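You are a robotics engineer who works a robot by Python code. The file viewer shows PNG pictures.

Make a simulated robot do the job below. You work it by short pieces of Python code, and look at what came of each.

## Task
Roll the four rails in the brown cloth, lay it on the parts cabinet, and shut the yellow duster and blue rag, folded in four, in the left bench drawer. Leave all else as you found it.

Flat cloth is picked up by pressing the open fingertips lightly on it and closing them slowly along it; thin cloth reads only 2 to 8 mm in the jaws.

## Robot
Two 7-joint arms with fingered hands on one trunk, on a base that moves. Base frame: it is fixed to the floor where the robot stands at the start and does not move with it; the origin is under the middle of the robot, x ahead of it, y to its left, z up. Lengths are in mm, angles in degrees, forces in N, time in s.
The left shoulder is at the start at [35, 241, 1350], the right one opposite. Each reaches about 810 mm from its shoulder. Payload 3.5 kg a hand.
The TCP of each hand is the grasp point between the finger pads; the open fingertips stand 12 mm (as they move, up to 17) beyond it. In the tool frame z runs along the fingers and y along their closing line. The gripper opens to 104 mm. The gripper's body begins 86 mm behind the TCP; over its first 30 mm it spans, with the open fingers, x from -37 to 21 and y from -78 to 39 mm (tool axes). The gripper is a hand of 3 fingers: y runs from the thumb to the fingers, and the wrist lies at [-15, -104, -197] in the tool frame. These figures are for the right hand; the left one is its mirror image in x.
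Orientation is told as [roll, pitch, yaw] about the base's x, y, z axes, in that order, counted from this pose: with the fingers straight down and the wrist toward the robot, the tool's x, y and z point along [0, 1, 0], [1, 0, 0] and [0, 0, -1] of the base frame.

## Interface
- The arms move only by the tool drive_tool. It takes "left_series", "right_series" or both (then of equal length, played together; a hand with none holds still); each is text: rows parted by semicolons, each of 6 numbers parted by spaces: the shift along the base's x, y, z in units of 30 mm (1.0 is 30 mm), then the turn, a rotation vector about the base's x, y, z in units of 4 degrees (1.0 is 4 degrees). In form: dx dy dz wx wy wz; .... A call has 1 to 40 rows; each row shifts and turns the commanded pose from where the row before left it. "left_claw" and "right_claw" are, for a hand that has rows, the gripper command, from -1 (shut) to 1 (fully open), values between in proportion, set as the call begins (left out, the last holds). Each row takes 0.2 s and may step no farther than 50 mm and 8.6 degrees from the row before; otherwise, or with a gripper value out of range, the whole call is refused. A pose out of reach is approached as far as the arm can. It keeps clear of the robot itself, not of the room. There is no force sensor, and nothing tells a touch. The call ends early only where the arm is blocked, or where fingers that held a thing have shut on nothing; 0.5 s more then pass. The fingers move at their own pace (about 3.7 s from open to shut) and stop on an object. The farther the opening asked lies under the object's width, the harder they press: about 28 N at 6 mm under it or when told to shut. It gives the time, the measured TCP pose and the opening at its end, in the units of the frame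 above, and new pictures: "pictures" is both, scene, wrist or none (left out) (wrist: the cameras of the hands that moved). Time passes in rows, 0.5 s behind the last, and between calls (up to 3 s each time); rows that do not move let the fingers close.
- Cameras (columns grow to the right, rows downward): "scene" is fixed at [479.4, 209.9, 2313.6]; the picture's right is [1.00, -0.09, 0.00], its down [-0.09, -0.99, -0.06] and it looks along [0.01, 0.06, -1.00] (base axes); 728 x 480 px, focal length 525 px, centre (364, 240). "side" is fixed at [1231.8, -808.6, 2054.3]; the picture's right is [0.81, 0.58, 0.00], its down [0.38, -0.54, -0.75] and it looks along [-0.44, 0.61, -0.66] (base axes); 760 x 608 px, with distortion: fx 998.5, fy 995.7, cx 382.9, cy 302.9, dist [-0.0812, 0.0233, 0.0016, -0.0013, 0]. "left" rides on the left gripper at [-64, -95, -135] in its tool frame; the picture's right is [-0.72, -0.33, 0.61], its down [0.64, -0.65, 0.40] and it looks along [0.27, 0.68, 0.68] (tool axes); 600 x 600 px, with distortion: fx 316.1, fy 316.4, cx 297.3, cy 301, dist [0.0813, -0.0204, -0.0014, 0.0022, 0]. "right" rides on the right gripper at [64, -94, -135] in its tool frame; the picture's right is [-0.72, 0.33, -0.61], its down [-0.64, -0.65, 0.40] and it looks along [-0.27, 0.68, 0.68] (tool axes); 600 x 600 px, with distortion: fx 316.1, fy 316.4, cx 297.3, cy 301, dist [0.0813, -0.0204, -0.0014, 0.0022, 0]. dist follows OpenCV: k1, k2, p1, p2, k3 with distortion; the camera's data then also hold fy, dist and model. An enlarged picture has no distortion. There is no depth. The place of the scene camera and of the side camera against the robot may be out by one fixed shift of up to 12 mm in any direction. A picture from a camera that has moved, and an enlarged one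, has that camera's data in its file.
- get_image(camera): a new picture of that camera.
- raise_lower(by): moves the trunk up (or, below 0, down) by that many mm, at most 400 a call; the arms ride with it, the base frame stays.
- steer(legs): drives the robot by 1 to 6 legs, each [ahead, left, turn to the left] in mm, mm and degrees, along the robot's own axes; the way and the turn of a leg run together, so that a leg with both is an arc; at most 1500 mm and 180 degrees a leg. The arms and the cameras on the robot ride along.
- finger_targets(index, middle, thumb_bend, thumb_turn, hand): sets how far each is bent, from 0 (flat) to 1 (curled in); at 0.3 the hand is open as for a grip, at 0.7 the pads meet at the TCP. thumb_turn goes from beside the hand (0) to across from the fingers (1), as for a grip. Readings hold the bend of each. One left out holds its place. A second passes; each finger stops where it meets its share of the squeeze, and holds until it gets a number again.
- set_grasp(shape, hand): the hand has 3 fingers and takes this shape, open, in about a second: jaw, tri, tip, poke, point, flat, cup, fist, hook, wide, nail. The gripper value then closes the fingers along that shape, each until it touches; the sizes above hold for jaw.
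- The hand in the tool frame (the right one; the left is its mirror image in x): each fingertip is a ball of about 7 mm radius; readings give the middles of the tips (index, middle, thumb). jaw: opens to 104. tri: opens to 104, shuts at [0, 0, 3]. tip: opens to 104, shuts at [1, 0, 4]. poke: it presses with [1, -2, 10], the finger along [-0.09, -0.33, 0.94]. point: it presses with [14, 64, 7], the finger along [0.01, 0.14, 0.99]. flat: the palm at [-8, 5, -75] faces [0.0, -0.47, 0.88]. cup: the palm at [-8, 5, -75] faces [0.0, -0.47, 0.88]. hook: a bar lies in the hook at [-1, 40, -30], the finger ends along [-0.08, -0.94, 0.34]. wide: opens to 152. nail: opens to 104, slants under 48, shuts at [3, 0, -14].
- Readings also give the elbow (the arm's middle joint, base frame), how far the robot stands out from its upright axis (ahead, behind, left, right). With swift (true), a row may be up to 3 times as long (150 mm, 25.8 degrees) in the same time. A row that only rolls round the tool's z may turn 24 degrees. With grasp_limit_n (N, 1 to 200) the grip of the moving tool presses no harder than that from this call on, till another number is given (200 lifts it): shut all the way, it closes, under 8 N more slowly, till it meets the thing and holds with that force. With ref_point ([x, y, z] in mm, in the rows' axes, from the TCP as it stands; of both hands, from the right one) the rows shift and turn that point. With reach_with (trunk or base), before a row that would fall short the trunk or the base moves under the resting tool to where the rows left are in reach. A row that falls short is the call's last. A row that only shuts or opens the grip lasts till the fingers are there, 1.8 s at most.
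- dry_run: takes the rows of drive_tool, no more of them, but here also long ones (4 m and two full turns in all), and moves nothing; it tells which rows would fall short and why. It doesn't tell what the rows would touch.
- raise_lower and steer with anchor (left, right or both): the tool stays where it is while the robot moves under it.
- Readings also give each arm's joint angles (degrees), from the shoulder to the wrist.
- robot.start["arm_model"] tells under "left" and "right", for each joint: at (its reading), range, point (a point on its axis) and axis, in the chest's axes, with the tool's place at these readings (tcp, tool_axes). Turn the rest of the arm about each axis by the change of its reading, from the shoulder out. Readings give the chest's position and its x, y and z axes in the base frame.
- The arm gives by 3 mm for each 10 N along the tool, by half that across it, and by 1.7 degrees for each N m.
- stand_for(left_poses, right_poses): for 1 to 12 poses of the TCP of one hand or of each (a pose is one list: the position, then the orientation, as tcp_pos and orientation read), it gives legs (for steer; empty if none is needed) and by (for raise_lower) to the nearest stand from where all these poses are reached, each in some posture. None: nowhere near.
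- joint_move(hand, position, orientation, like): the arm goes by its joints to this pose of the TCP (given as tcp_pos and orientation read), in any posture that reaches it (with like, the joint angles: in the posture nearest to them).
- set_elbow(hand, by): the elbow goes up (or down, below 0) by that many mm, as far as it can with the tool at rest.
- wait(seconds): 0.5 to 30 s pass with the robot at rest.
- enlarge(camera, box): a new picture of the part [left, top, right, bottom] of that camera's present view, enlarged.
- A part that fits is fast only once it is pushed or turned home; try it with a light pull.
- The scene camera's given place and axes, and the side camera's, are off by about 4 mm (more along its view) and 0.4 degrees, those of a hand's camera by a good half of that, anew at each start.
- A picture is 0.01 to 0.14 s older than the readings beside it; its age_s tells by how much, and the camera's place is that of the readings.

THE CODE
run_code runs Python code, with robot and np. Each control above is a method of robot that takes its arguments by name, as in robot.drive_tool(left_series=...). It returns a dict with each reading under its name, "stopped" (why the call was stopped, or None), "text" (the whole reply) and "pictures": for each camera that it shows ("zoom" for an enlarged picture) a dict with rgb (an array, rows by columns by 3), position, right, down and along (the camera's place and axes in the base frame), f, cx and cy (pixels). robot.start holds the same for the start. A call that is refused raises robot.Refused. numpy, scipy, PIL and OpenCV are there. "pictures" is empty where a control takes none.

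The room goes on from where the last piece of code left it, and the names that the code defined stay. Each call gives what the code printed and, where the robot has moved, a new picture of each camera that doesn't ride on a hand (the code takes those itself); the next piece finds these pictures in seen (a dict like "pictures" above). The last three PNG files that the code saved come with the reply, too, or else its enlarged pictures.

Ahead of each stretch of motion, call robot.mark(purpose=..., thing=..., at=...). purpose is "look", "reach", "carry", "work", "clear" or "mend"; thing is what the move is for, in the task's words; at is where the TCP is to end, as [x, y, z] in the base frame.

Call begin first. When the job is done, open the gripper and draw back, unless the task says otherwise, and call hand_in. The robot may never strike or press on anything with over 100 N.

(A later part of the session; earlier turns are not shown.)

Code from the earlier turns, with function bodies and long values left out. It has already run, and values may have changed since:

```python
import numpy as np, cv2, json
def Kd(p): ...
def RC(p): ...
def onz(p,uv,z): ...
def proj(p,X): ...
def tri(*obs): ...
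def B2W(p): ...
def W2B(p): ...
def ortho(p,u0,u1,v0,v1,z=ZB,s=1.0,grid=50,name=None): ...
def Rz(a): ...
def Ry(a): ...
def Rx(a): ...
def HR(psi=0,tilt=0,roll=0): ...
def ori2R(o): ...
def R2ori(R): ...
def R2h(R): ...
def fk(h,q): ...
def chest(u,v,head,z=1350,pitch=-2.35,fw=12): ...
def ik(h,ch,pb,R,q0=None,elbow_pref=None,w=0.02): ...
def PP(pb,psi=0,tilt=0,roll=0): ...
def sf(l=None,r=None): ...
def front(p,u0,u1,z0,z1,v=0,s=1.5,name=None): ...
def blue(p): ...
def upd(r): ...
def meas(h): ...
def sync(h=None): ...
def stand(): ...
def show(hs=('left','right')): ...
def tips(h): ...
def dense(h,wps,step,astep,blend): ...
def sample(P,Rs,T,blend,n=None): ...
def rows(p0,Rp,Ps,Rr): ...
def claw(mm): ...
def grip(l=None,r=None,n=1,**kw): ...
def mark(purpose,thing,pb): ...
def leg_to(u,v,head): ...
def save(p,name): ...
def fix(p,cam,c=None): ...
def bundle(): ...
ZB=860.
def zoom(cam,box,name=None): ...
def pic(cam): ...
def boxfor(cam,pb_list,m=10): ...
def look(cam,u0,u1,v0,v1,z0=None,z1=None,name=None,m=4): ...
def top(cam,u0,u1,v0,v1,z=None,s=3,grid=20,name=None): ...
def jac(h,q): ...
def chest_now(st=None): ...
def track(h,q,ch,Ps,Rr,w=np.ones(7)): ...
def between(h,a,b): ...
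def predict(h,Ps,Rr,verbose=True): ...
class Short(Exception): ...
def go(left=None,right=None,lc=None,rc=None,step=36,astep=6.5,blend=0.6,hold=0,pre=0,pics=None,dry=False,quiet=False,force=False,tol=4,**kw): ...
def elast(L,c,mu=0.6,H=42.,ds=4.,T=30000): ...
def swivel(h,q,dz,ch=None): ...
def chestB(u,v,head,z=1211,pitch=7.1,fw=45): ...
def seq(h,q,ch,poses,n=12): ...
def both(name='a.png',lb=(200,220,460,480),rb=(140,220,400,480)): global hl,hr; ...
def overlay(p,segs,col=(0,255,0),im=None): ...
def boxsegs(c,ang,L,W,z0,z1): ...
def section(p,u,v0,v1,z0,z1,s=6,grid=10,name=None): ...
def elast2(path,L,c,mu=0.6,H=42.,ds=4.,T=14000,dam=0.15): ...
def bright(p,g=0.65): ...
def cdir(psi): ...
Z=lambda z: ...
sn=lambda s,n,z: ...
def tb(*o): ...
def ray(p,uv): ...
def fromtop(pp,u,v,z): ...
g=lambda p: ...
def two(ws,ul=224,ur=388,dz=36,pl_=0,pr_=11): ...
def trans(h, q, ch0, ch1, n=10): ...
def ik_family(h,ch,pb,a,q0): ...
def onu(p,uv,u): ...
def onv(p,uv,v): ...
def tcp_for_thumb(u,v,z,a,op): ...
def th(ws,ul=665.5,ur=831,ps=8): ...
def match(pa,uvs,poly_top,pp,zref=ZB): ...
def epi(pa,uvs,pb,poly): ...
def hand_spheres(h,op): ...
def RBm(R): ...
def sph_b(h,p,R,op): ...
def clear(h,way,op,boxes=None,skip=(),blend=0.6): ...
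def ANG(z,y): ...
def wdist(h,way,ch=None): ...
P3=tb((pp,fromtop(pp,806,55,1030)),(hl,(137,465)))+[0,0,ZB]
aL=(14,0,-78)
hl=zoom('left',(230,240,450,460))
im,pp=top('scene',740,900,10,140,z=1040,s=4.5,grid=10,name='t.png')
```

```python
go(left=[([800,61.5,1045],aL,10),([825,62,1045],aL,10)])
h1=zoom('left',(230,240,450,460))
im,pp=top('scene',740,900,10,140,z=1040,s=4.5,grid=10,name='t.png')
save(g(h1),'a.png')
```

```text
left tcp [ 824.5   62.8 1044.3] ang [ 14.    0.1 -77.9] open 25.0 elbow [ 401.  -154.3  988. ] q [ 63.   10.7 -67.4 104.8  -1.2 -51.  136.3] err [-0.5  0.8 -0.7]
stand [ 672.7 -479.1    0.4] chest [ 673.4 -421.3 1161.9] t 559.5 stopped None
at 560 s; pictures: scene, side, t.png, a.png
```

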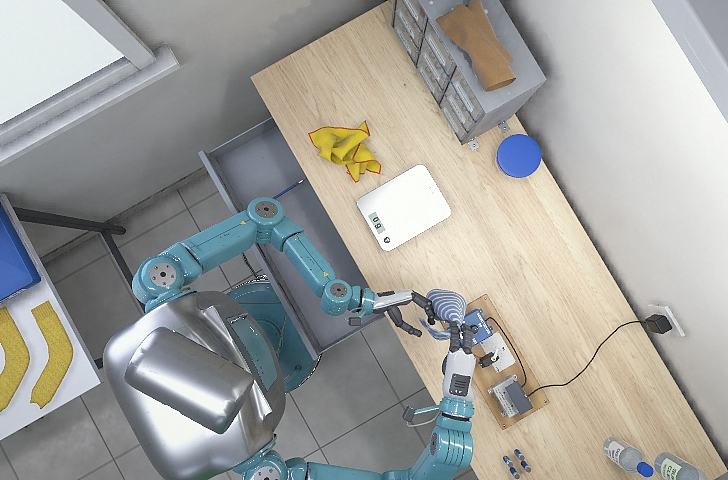

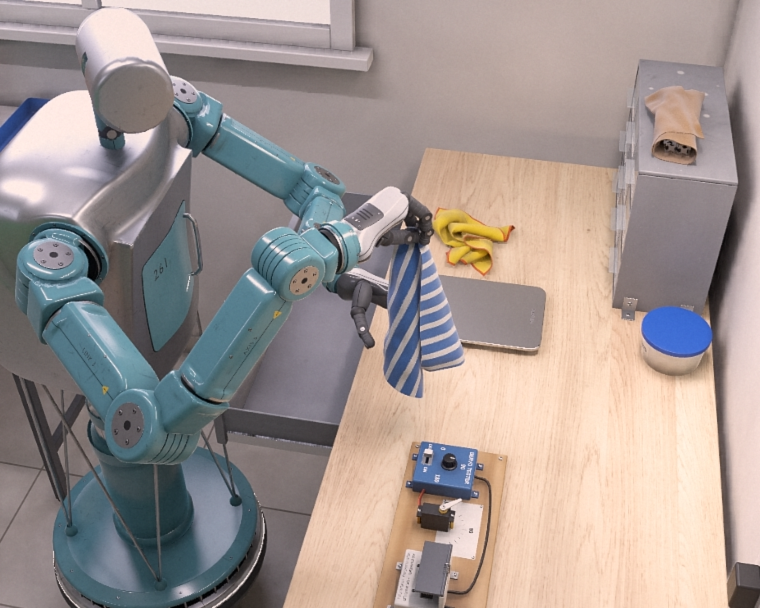

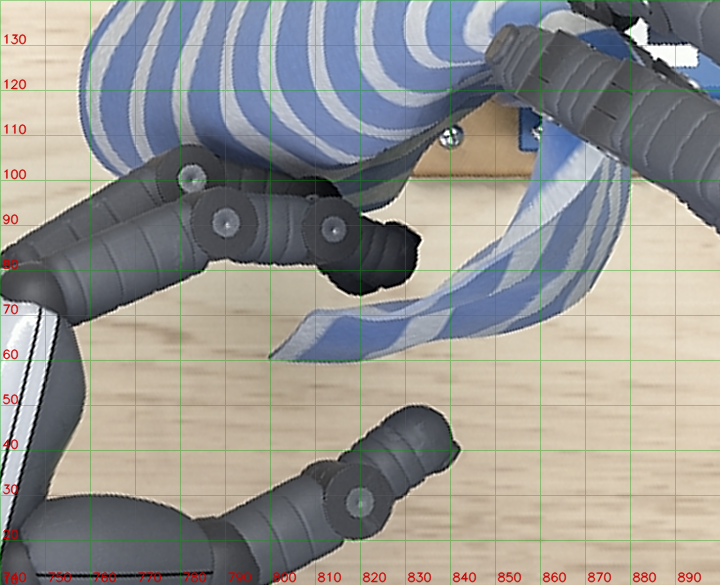

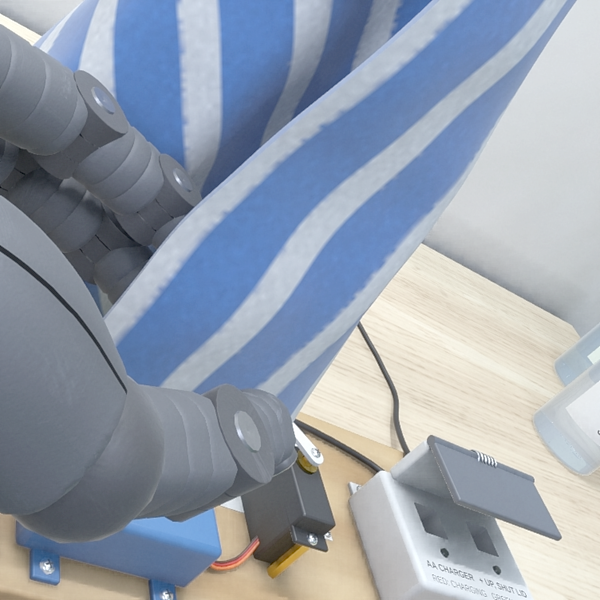

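```python
def AF(a,th,psi=0):
    a,th=np.radians([a,th]); z=np.array([np.sin(a),np.cos(a)*np.sin(th),-np.cos(a)*np.cos(th)]); y=np.array([0,np.cos(th),np.sin(th)])
    M=Rz(psi); return ANG(M@z,M@y)
grip(l=0)
mark('work','blue rag',[657,45,1150])
L=[([730,55,1075],AF(45,10,7),22),([657,45,1150],AF(8,20),22)]
Rr=[([858,80,1215],AF(-50,35),22),([867,45,1150],AF(-48,20),22)]
if go(left=L,right=Rr,dry=True):
    go(left=L,right=Rr)
    hl=pic('left'); hr=pic('right'); save(np.hstack([g(hl),g(hr)]),'a.png')
    im,pp=top('scene',600,920,-60,160,z=1030,s=2.5,name='t.png')
    pr=look('side',620,900,-30,130,880,1180,'s.png')
```

```text
left tcp [ 824.5   62.8 1044.2] ang [ 14.    0.1 -77.9] open 0.0 elbow [ 401.  -154.3  988. ] q [ 63.   10.7 -67.4 104.8  -1.2 -51.  136.3] err [-0.5  0.8 -0.8]
stand [ 672.7 -479.1    0.4] chest [ 673.4 -421.3 1161.9] t 561.4 stopped None
13 rows: ['every row is in reach']
left pred elbow end [ 343.3 -121.9 1227.4] leftmost [ 329.2 -120.4 1125. ] lowest z 995 q end [111.8  22.1 -75.4 114.1  50.9 -94.6  87.2] err 0.3
right pred elbow end [1178.8 -275.3 1081. ] leftmost [1114.1 -176.9 1115. ] lowest z 1076 q end [ 56.8  63.8 -23.  122.   77.1 -50.   57.1] err 0.1
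left tcp [ 656.1   45.8 1149.6] ang [-0.2 20.  -7.9] open 0.0 elbow [ 343.3 -121.7 1224. ] q [110.9  22.1 -74.7 114.1  50.4 -94.9  86.4] err [-0.9  0.8 -0.4]
right tcp [ 866.7   44.8 1149.8] ang [-0.2 19.9 47.9] open 0.0 elbow [1179.8 -275.9 1084. ] q [ 57.3  64.4 -24.  122.2  76.8 -49.5  57.8] err [-0.3 -0.2 -0.2]
stand [ 672.6 -479.     0.4] chest [ 673.4 -421.5 1162.6] t 565.1 stopped None
at 567 s; pictures: scene, side, a.png, t.png, s.png
```

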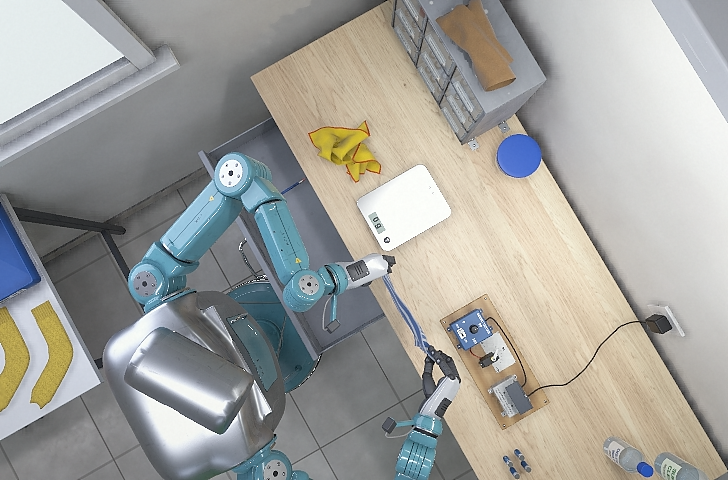

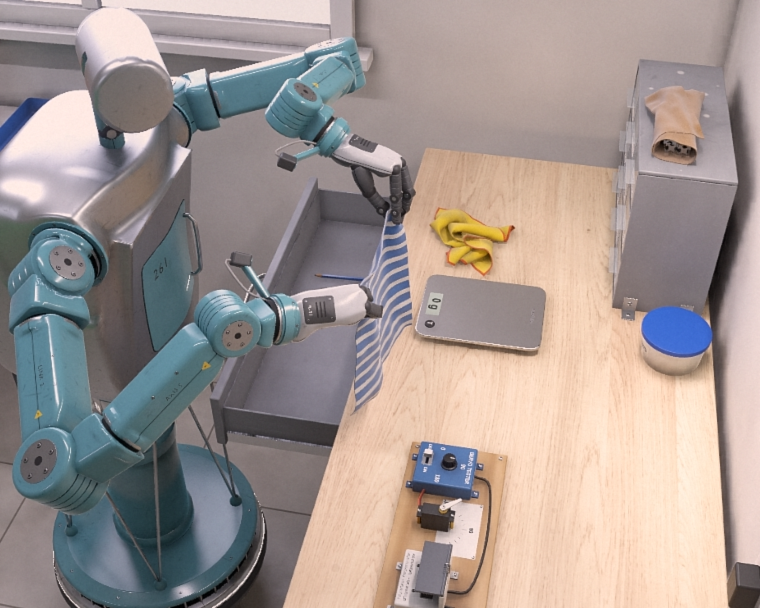

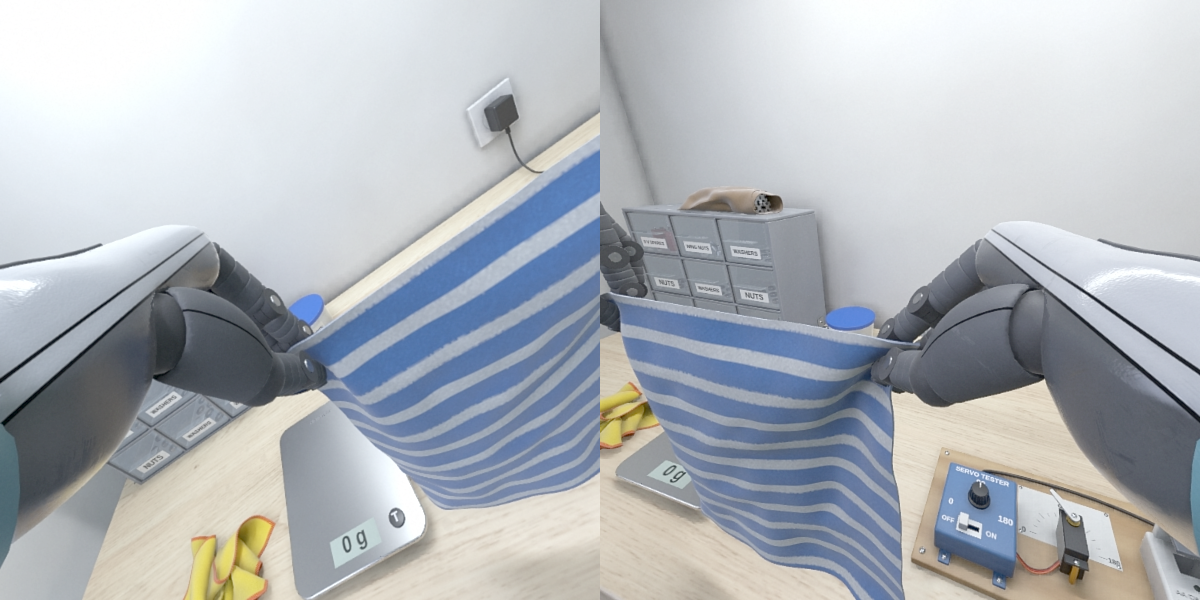

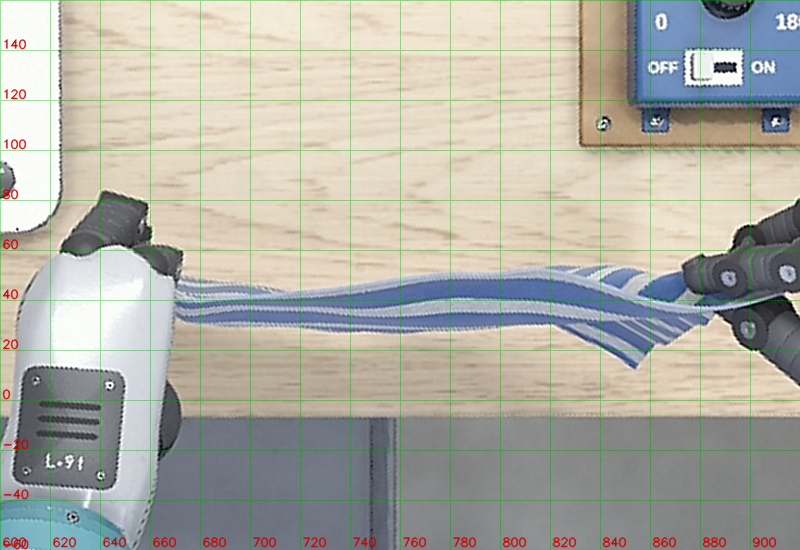

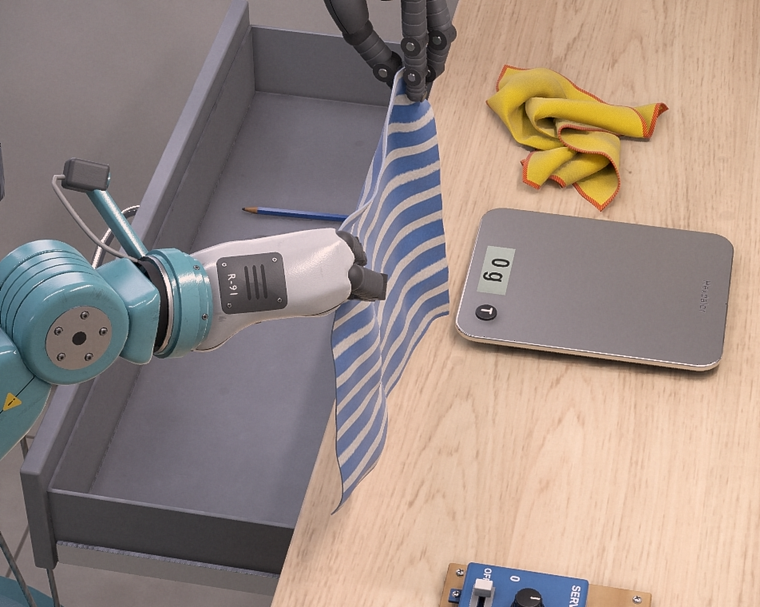

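```python
hl=pic('left'); hr=pic('right')
pr=look('side',620,900,-30,130,880,1180,'s.png')
im,pp=top('scene',600,940,-20,100,z=1030,s=3,name='t.png')
a=zoom('left',(270,300,600,600)); b=zoom('right',(0,270,330,600)); save(np.hstack([g(a),g(b)]),'a.png'); hl,hr=a,b
```

```text
at 568 s; pictures: s.png, t.png, a.png
```

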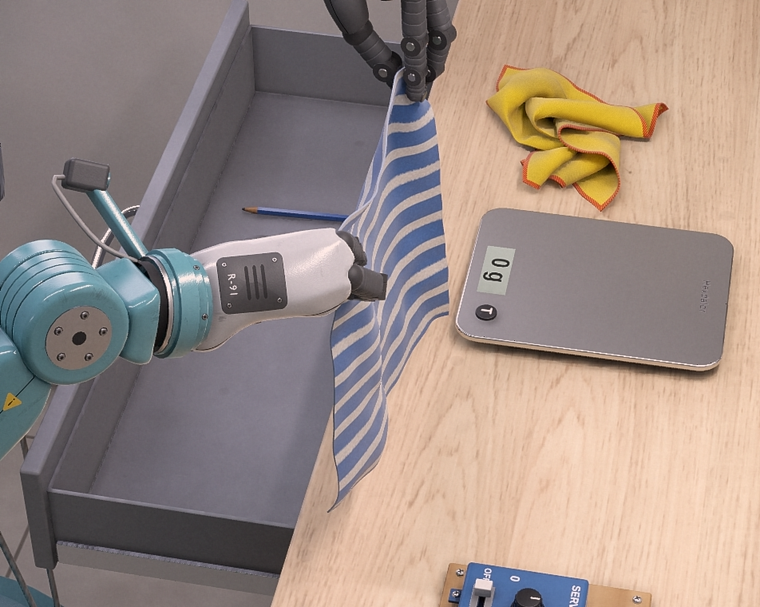

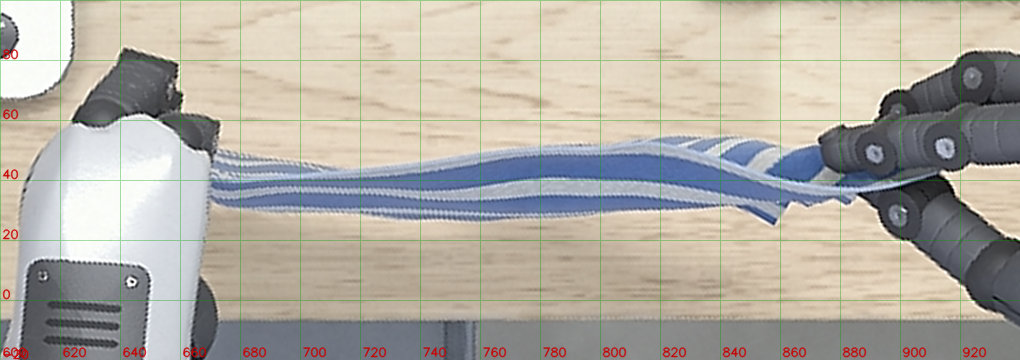

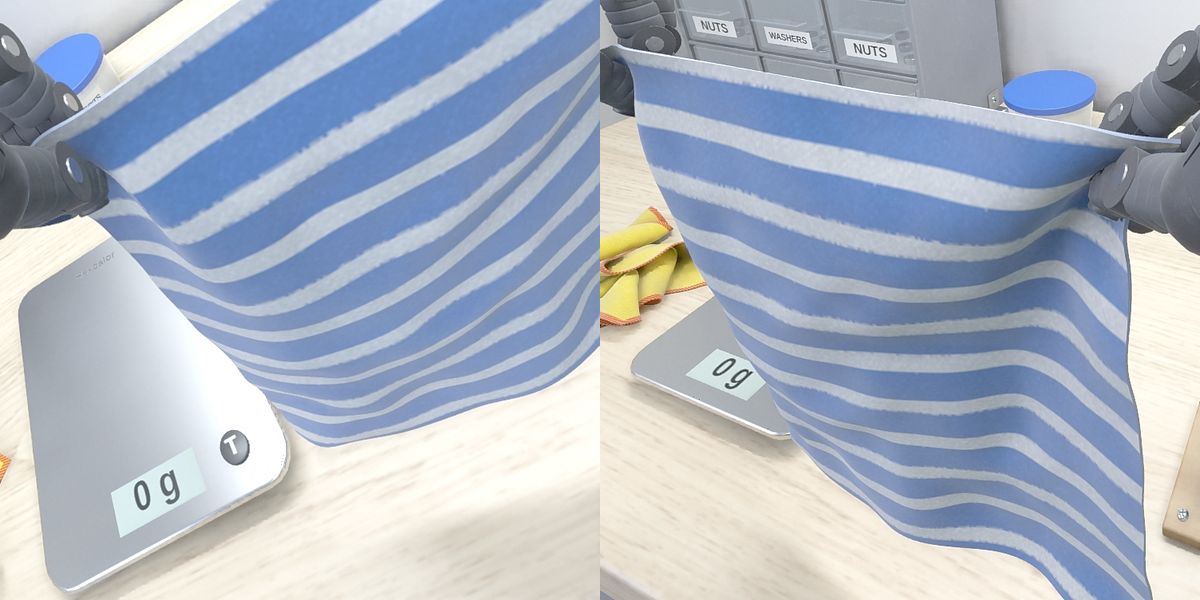

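```python
for uv in [(300,432),(322,447),(280,410),(256,388)]:
    x=tri((pr,(448,315)),(hl,uv)); print(uv,tb((pr,(448,315)),(hl,uv))+[0,0,ZB],x[1] if isinstance(x,tuple) else '')
print('BR',tb((pr,(329,511)),(pp,fromtop(pp,858,25,1030)))+[0,0,ZB], onv(pr,(329,511),20), onv(pr,(329,511),10))
print('TR',tb((hr,(578,143)),(pp,fromtop(pp,913,42,1030)))+[0,0,ZB])
for uv in [(20,50),(150,70),(300,95),(450,120),(530,135)]: print('top edge',(onv(hr,uv,45)+[0,0,ZB]).round(1))
for uv in [(190,432),(240,490),(290,527),(340,546),(420,558),(465,598)]: print('bottom edge',(onv(hr,uv,45)+[0,0,ZB]).round(1))
for uv in [(322,447),(400,436),(480,406),(560,380),(598,345)]: print('bottom edge L',(onv(hl,uv,45)+[0,0,ZB]).round(1))
print('TL',(onv(hl,(32,145),40)+[0,0,ZB]).round(1))
```

```text
(300, 432) [638.7  73.6 911.5] [0.3, 0.3]
(322, 447) [641.5  69.6 909.1] [5.2, 5.2]
(280, 410) [639.4  78.2 918. ] [6.1, 6.1]
(256, 388) [639.3  83.1 925.2] [13.0, 13.0]
BR [875.9  27.5 924.9] [841.6  20.   26.1] [800.4  10.  -20.7]
TR [ 884.1   38.1 1168.5]
top edge [ 648.5   45.  1160.3]
top edge [ 721.1   45.  1162.3]
top edge [ 788.5   45.  1163.5]
top edge [ 843.4   45.  1164.5]
top edge [ 868.7   45.  1164.4]
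bottom edge [676.2  45.  949.2]
bottom edge [701.7  45.  916.7]
bottom edge [732.1  45.  904. ]
bottom edge [764.2  45.  908.4]
bottom edge [812.1  45.  930.1]
bottom edge [834.4  45.  914.5]
bottom edge L [651.8  45.  951.5]
bottom edge L [681.1  45.  929.2]
bottom edge L [716.7  45.  920.1]
bottom edge L [751.1  45.  908. ]
bottom edge L [770.9  45.  919.5]
TL [ 655.7   40.  1165.7]
at 568 s; pictures: none, as the robot has not moved
```

```python
UL,UR=650,864
def pair(pts,aLs=8,aRs=-48):
    return ([([UL,v,z],AF(aLs,th),st) for v,z,th,st in pts],[([UR,v,z],AF(aRs,th),st) for v,z,th,st in pts])
mark('work','blue rag',[UL,17,888])
L,Rr=pair([(-15,1140,18,18),(-42,1105,15,14),(-38,1082,12,10),(15,1084,10,12),(38,1070,10,12)])
wdist('left',L); wdist('right',Rr)
if go(left=L,right=Rr,dry=True):
    go(left=L,right=Rr)
    hl=pic('left'); hr=pic('right'); save(np.hstack([g(hl),g(hr)]),'a.png')
    im,pp=top('scene',600,920,-60,160,z=ZB,s=2.5,name='t.png')
    pr=look('side',620,900,-30,130,850,1080,'s.png')
```

```text
wrist-shoulder 295 27 364
wrist-shoulder 255 26 333
18 rows: ['every row is in reach']
left pred elbow end [ 334.4 -117.9 1184.5] leftmost [ 334.3 -118.  1185.5] lowest z 1184 q end [103.3  23.9 -77.7 114.9  51.9 -92.5  88. ] err 0.2
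right pred elbow end [1179.2 -290.  1063.4] leftmost [1179.2 -290.  1063.4] lowest z 1063 q end [ 47.6  64.1 -25.1 122.   76.4 -48.7  57.8] err 0.2
left tcp [ 650.1   38.5 1069.6] ang [-0.2 10.1 -8.1] open 0.0 elbow [ 330.7 -120.5 1199. ] q [106.5  24.7 -81.3 115.   53.6 -89.5  89.9] err [ 0.1  0.5 -0.4]
right tcp [ 864.    37.9 1069.2] ang [-0.4 10.2 47.7] open 0.0 elbow [1180.8 -290.6 1065. ] q [ 47.9  64.6 -25.8 122.4  75.6 -48.2  58.6] err [-0.  -0.1 -0.8]
stand [ 672.7 -479.1    0.4] chest [ 673.4 -421.5 1162.6] t 571.4 stopped None
at 572 s; pictures: scene, side, a.png, t.png, s.png
```

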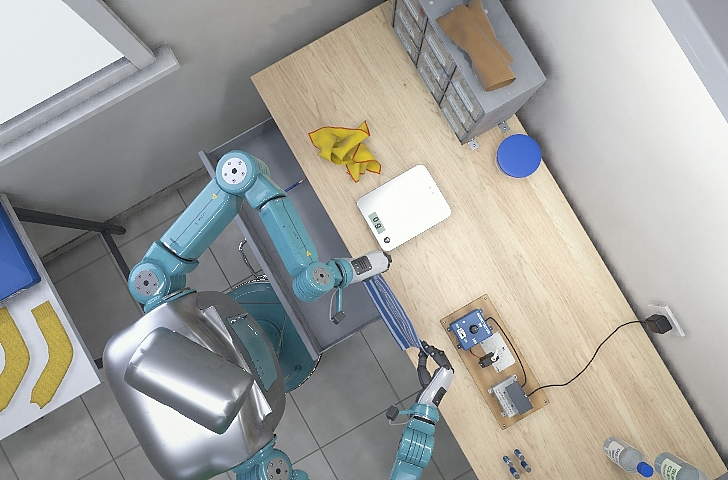

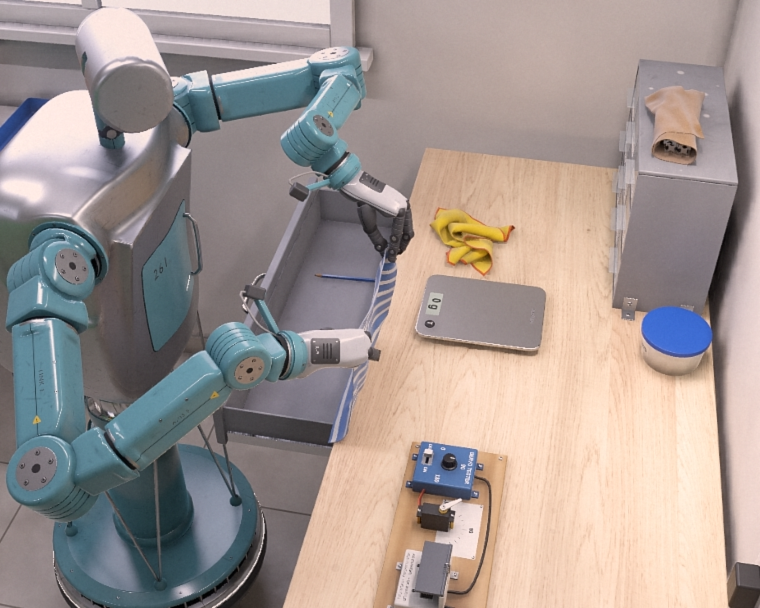

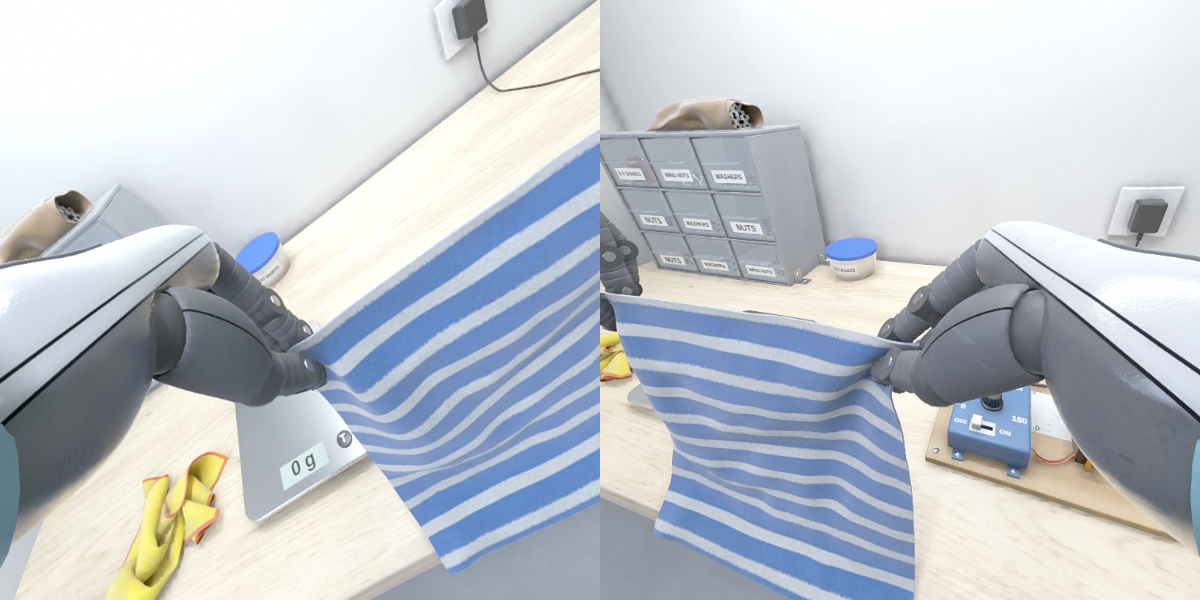

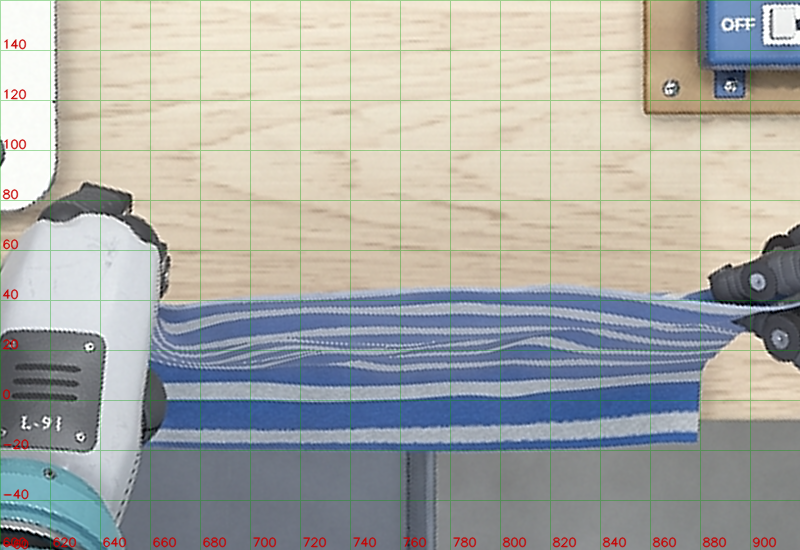

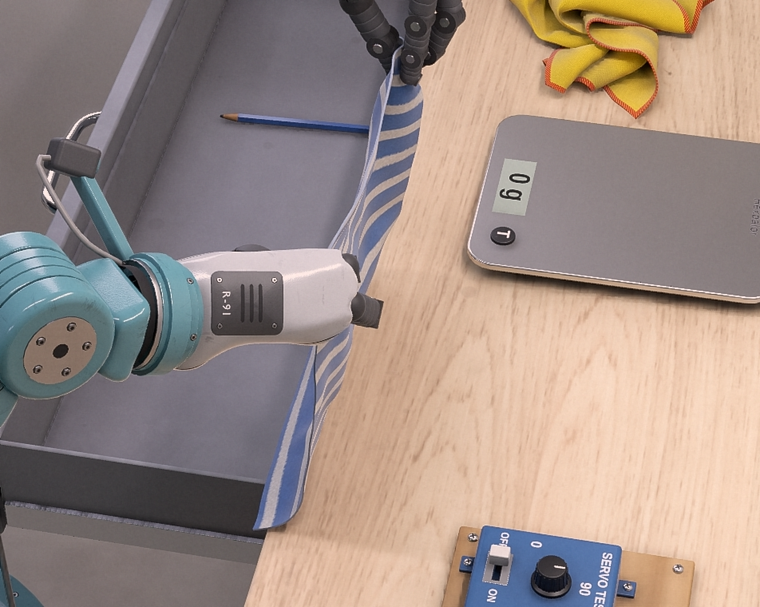

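```python
L,Rr=pair([(58,1068,10,12),(98,1032,10,16),(146,982,12,16)])
clear('right',Rr,0); clear('left',L,0)
if go(left=L,right=Rr,dry=True):
    go(left=L,right=Rr)
    hl=pic('left'); hr=pic('right'); save(np.hstack([g(hl),g(hr)]),'a.png')
    im,pp=top('scene',600,920,-60,180,z=ZB,s=2.5,name='t.png')
    pr=look('side',620,900,-30,160,850,1000,'s.png')
```

```text
right {'tester': (40.8, 'middle', [864.0, 146.0, 982.0])}
left {}
12 rows: ['every row is in reach']
left pred elbow end [ 352.5 -111.4 1146.9] leftmost [ 332.2 -120.3 1198.9] lowest z 1147 q end [ 96.9  20.4 -88.4  92.4  41.4 -70.5  81.6] err 0.2
right pred elbow end [1121.4 -234.3 1013.8] leftmost [1121.4 -234.3 1013.8] lowest z 1014 q end [ 51.8  46.8 -34.2  93.4  77.8 -42.   33. ] err 0.1
left tcp [650.  146.5 982. ] ang [-0.1 12.  -8. ] open 0.0 elbow [ 352.3 -111.5 1145. ] q [ 96.9  20.5 -88.   92.4  41.6 -70.5  81.1] err [0.  0.5 0. ]
right tcp [863.9 146.  981.8] ang [-0.3 12.  47.9] open 0.0 elbow [1121.7 -234.4 1012. ] q [ 51.7  46.7 -33.9  93.9  76.9 -42.2  33.9] err [-0.1 -0.  -0.2]
stand [ 672.7 -479.1    0.4] chest [ 673.4 -420.9 1160.9] t 574.6 stopped None
at 575 s; pictures: scene, side, a.png, t.png, s.png
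```

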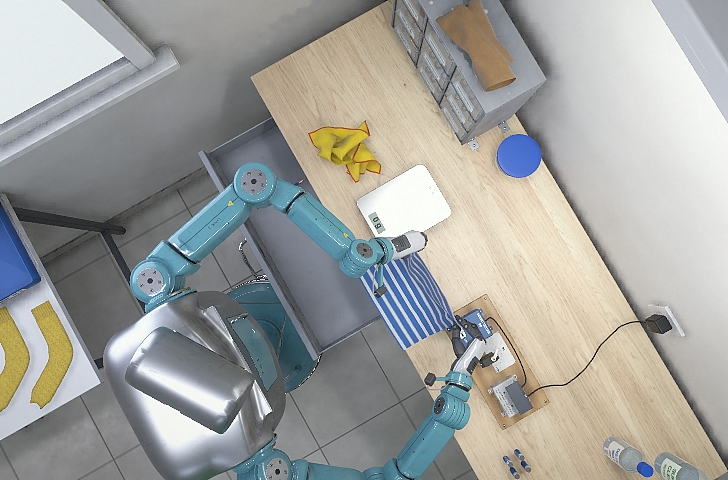

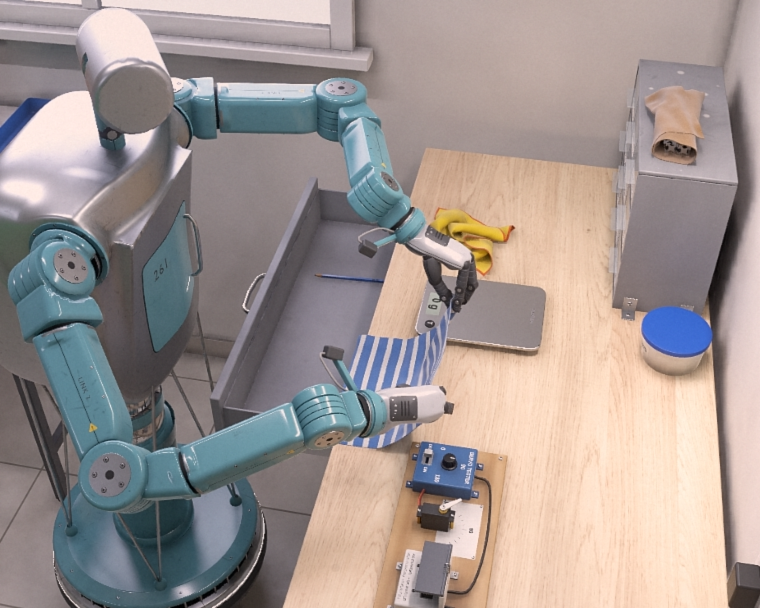

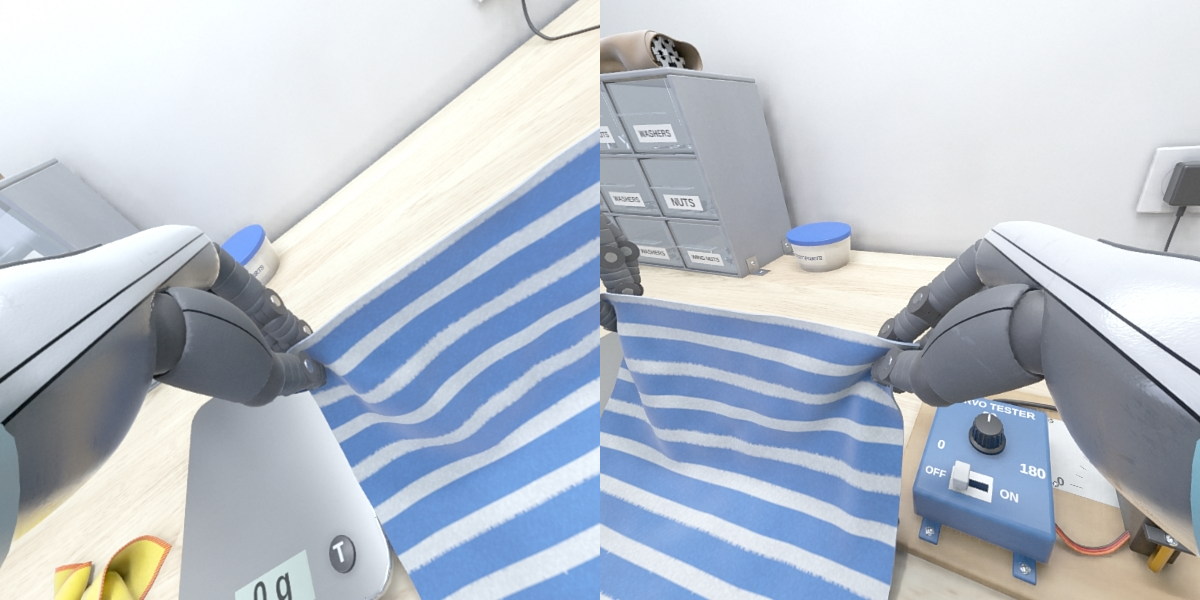

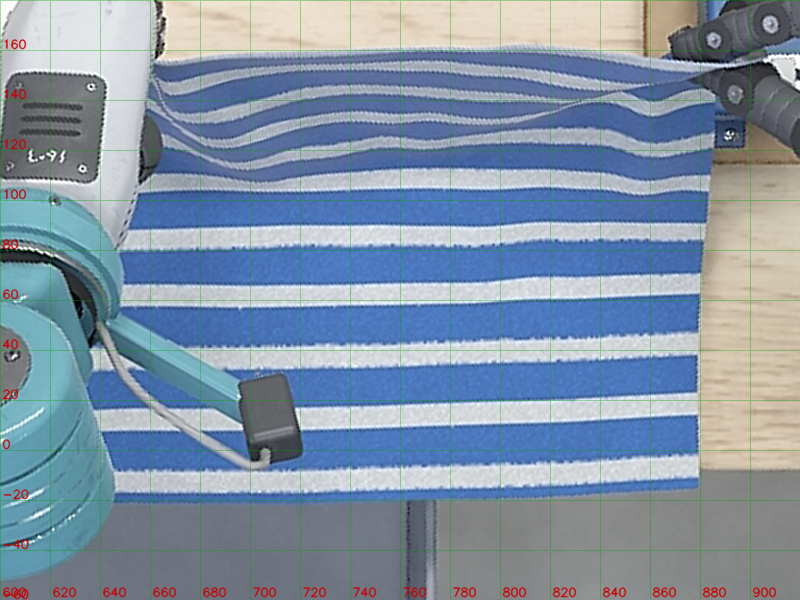

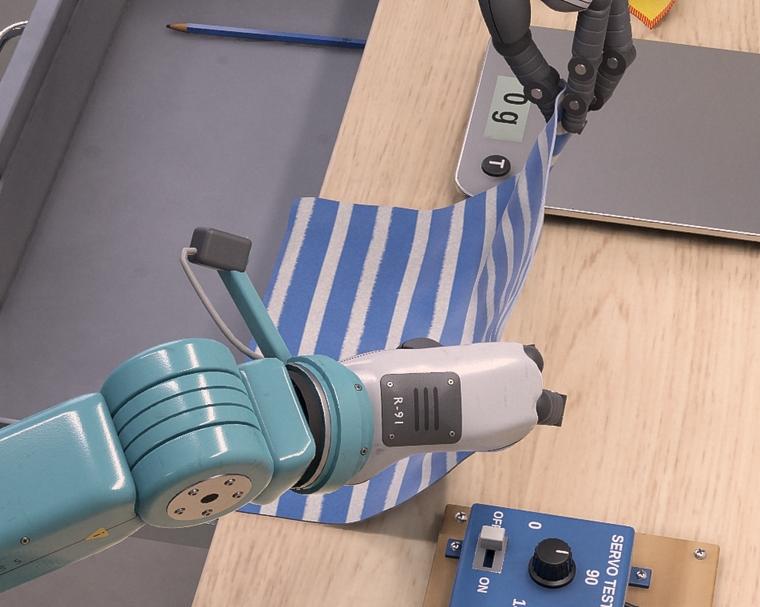

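```python
print(onz(pr,(300,197),ZB), W2B(onz(pr,(300,197),ZB)), W2B(onz(pr,(238,510),ZB)),W2B(onz(pr,(420,210),ZB)))
L=[([649,102,982],AF(8,18),16),([648,58,960],AF(8,30),16),([647,26,924],AF(8,42),14),([646.5,12,896],AF(8,50),10)]
Rr=[([863,103,982],AF(-48,18),16),([862,60,960],AF(-48,30),16),([861,29,924],AF(-48,42),14),([860.5,15,896],AF(-48,50),10)]
clear('right',Rr,0); clear('left',L,0); wdist('right',Rr)
if go(left=L,right=Rr,dry=True):
    go(left=L,right=Rr)
    hl=pic('left'); hr=pic('right'); save(np.hstack([g(hl),g(hr)]),'a.png')
    im,pp=top('scene',600,920,-60,160,z=ZB+10,s=2.7,name='t.png')
    pr=look('side',620,900,-30,130,850,920,'s.png')
```

```text
[450.4 209.  860. ] [625.7 -18.2 860. ] [878.1   1.9 860. ] [622.7  56.3 860. ]
right {'slab': (20.5, 'tk', [860.0, 15.0, 896.0]), 'tester': (40.8, 'middle', [864.0, 145.0, 982.0])}
left {'slab': (20.5, 'thumb', [646.0, 12.0, 896.0]), 'scale': (49.7, 'middle', [647.0, 18.0, 907.0])}
wrist-shoulder 356 33 439
15 rows: ['every row is in reach']
left pred elbow end [ 351.2 -136.  1039.5] leftmost [ 327.6 -121.2 1119.9] lowest z 1040 q end [  78.3   20.1 -117.3  119.8  -29.4 -102.1  113.5] err 0.1
right pred elbow end [1160.8 -366.9  985.1] leftmost [1123.9 -237.9 1011.1] lowest z 985 q end [ 12.2  58.1 -36.4 109.7  49.3  21.9  26.8] err 0.1
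left tcp [646.   13.  895.5] ang [-0.  50.  -8.2] open 0.0 elbow [ 349.7 -136.7 1040. ] q [  78.2   20.4 -117.4  119.5  -29.6 -101.5  113.8] err [-0.5  1.  -0.5]
right tcp [860.6  14.7 895.6] ang [-0.1 50.2 48. ] open 0.0 elbow [1159.3 -367.6  985. ] q [ 12.1  57.8 -36.4 109.4  48.7  22.1  27.1] err [ 0.1 -0.3 -0.4]
stand [ 672.7 -479.1    0.4] chest [ 673.4 -421.3 1161.9] t 578.2 stopped None
at 578 s; pictures: scene, side, a.png, t.png, s.png
```

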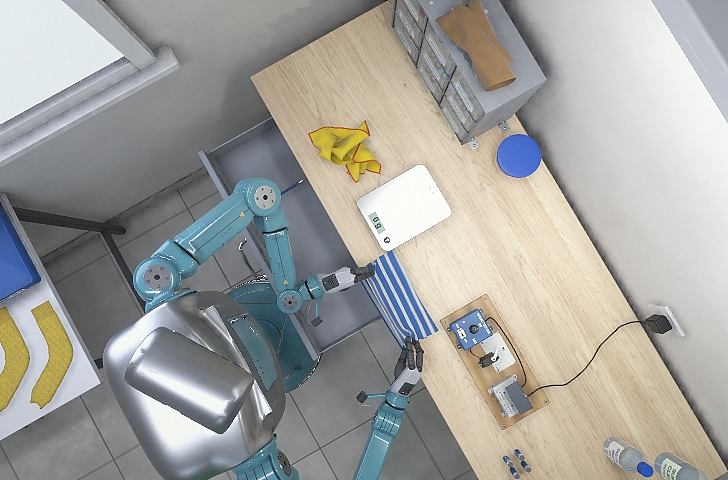

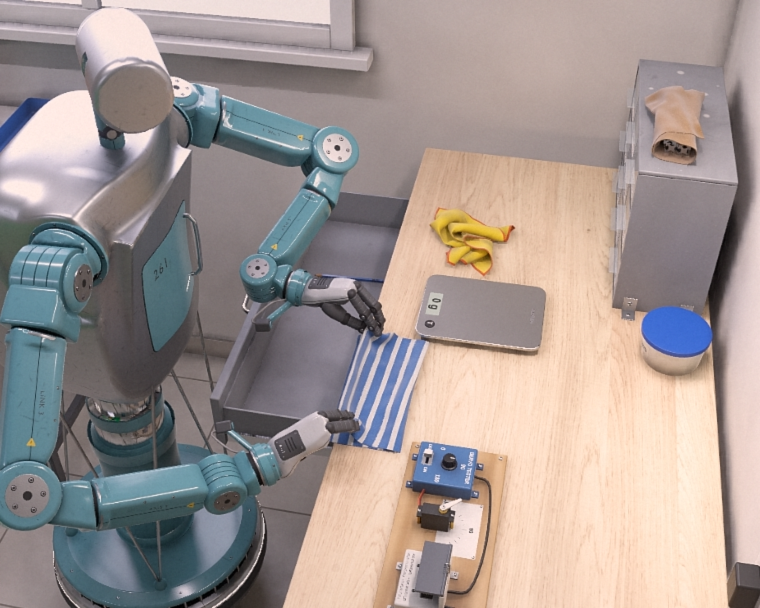

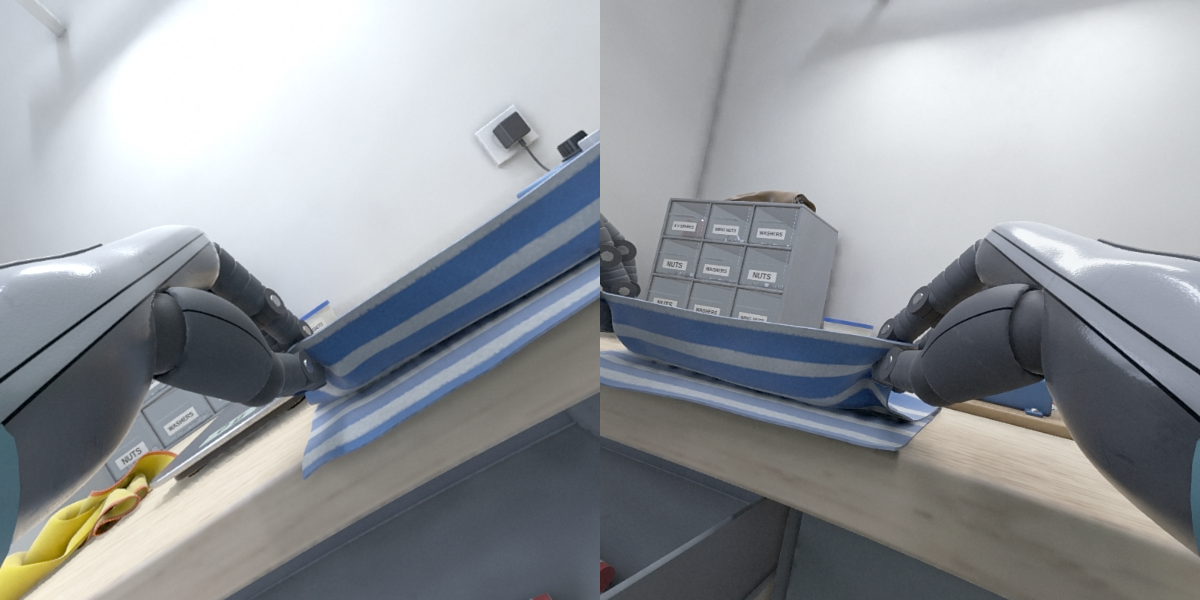

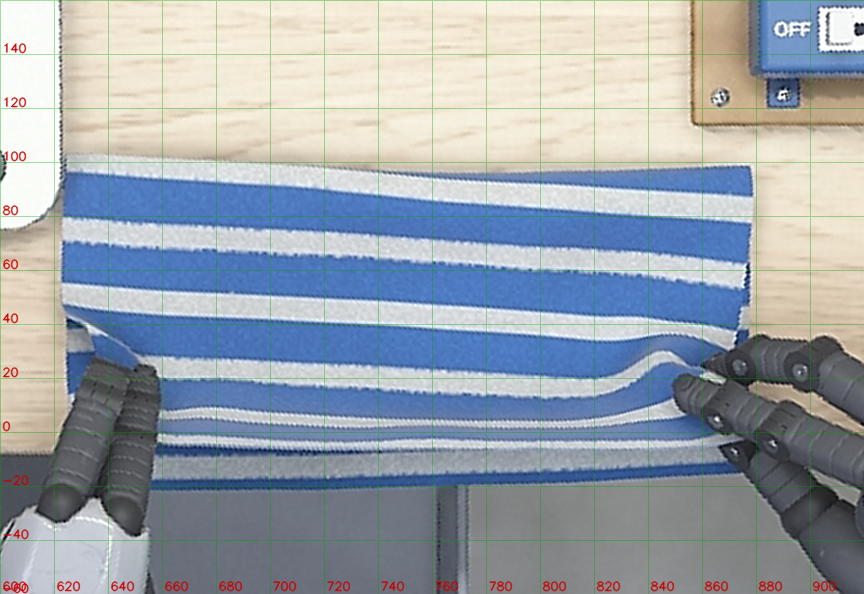

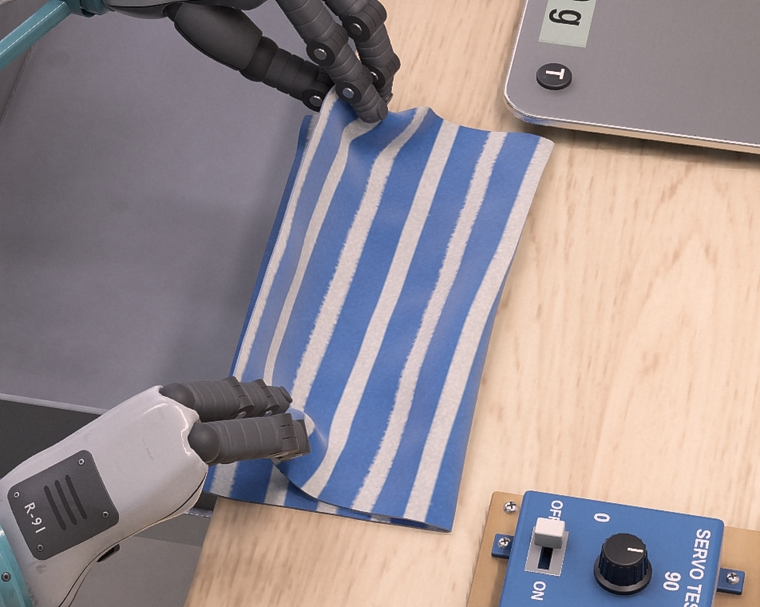

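```python
L=[([647,45,930],AF(8,38),20),([648,92,966],AF(8,25),20),([648,122,976],AF(8,18),14),([648,106,974],AF(8,20),14),([647,64,948],AF(8,32),16),([646.5,33,916],AF(8,43),14),([646,14,891],AF(8,50),10)]
Rr=[([861,47,928],AF(-48,38),20),([862,94,960],AF(-48,25),20),([862,125,968],AF(-48,18),14),([862,109,966],AF(-48,20),14),([861,68,943],AF(-48,32),16),([860.5,39,914],AF(-48,43),14),([860,21,891],AF(-48,50),10)]
clear('right',Rr,0); clear('left',L,0)
if go(left=L,right=Rr,dry=True):
    go(left=L,right=Rr)
    hl=pic('left'); hr=pic('right'); save(np.hstack([g(hl),g(hr)]),'a.png')
    im,pp=top('scene',600,920,-60,160,z=ZB+4,s=2.7,name='t.png')
    pr=look('side',620,900,-30,130,850,920,'s.png')
```

```text
right {'slab': (15.5, 'tk', [860.0, 21.0, 891.0]), 'tester': (25.4, 'middle', [862.0, 106.0, 963.0])}
left {'slab': (15.5, 'thumb', [646.0, 14.0, 891.0]), 'scale': (42.0, 'middle', [646.0, 30.0, 912.0])}
20 rows: ['every row is in reach']
left pred elbow end [ 351.8 -136.8 1039.2] leftmost [ 328.3 -122.3 1114.1] lowest z 1039 q end [  78.    20.  -117.9  118.6  -29.6 -101.5  114.5] err 0.2
right pred elbow end [1156.9 -362.4  981.8] leftmost [1149.7 -267.1 1022.9] lowest z 982 q end [ 13.8  57.  -37.7 107.6  47.1  22.2  28.9] err 0.3
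left tcp [645.3  14.3 890.1] ang [-0.4 49.9 -7.6] open 0.0 elbow [ 351.  -136.2 1040. ] q [  78.2   20.1 -118.1  118.5  -29.4 -101.3  114.6] err [-0.7  0.3 -0.9]
right tcp [860.   21.8 890.3] ang [ 0.5 50.  47.7] open 0.0 elbow [1156.4 -361.9  982. ] q [ 14.1  56.9 -37.8 107.2  46.2  22.1  29.8] err [ 0.   0.8 -0.7]
stand [ 672.7 -479.1    0.4] chest [ 673.5 -421.3 1162.1] t 583.4 stopped None
at 583 s; pictures: scene, side, a.png, t.png, s.png
```

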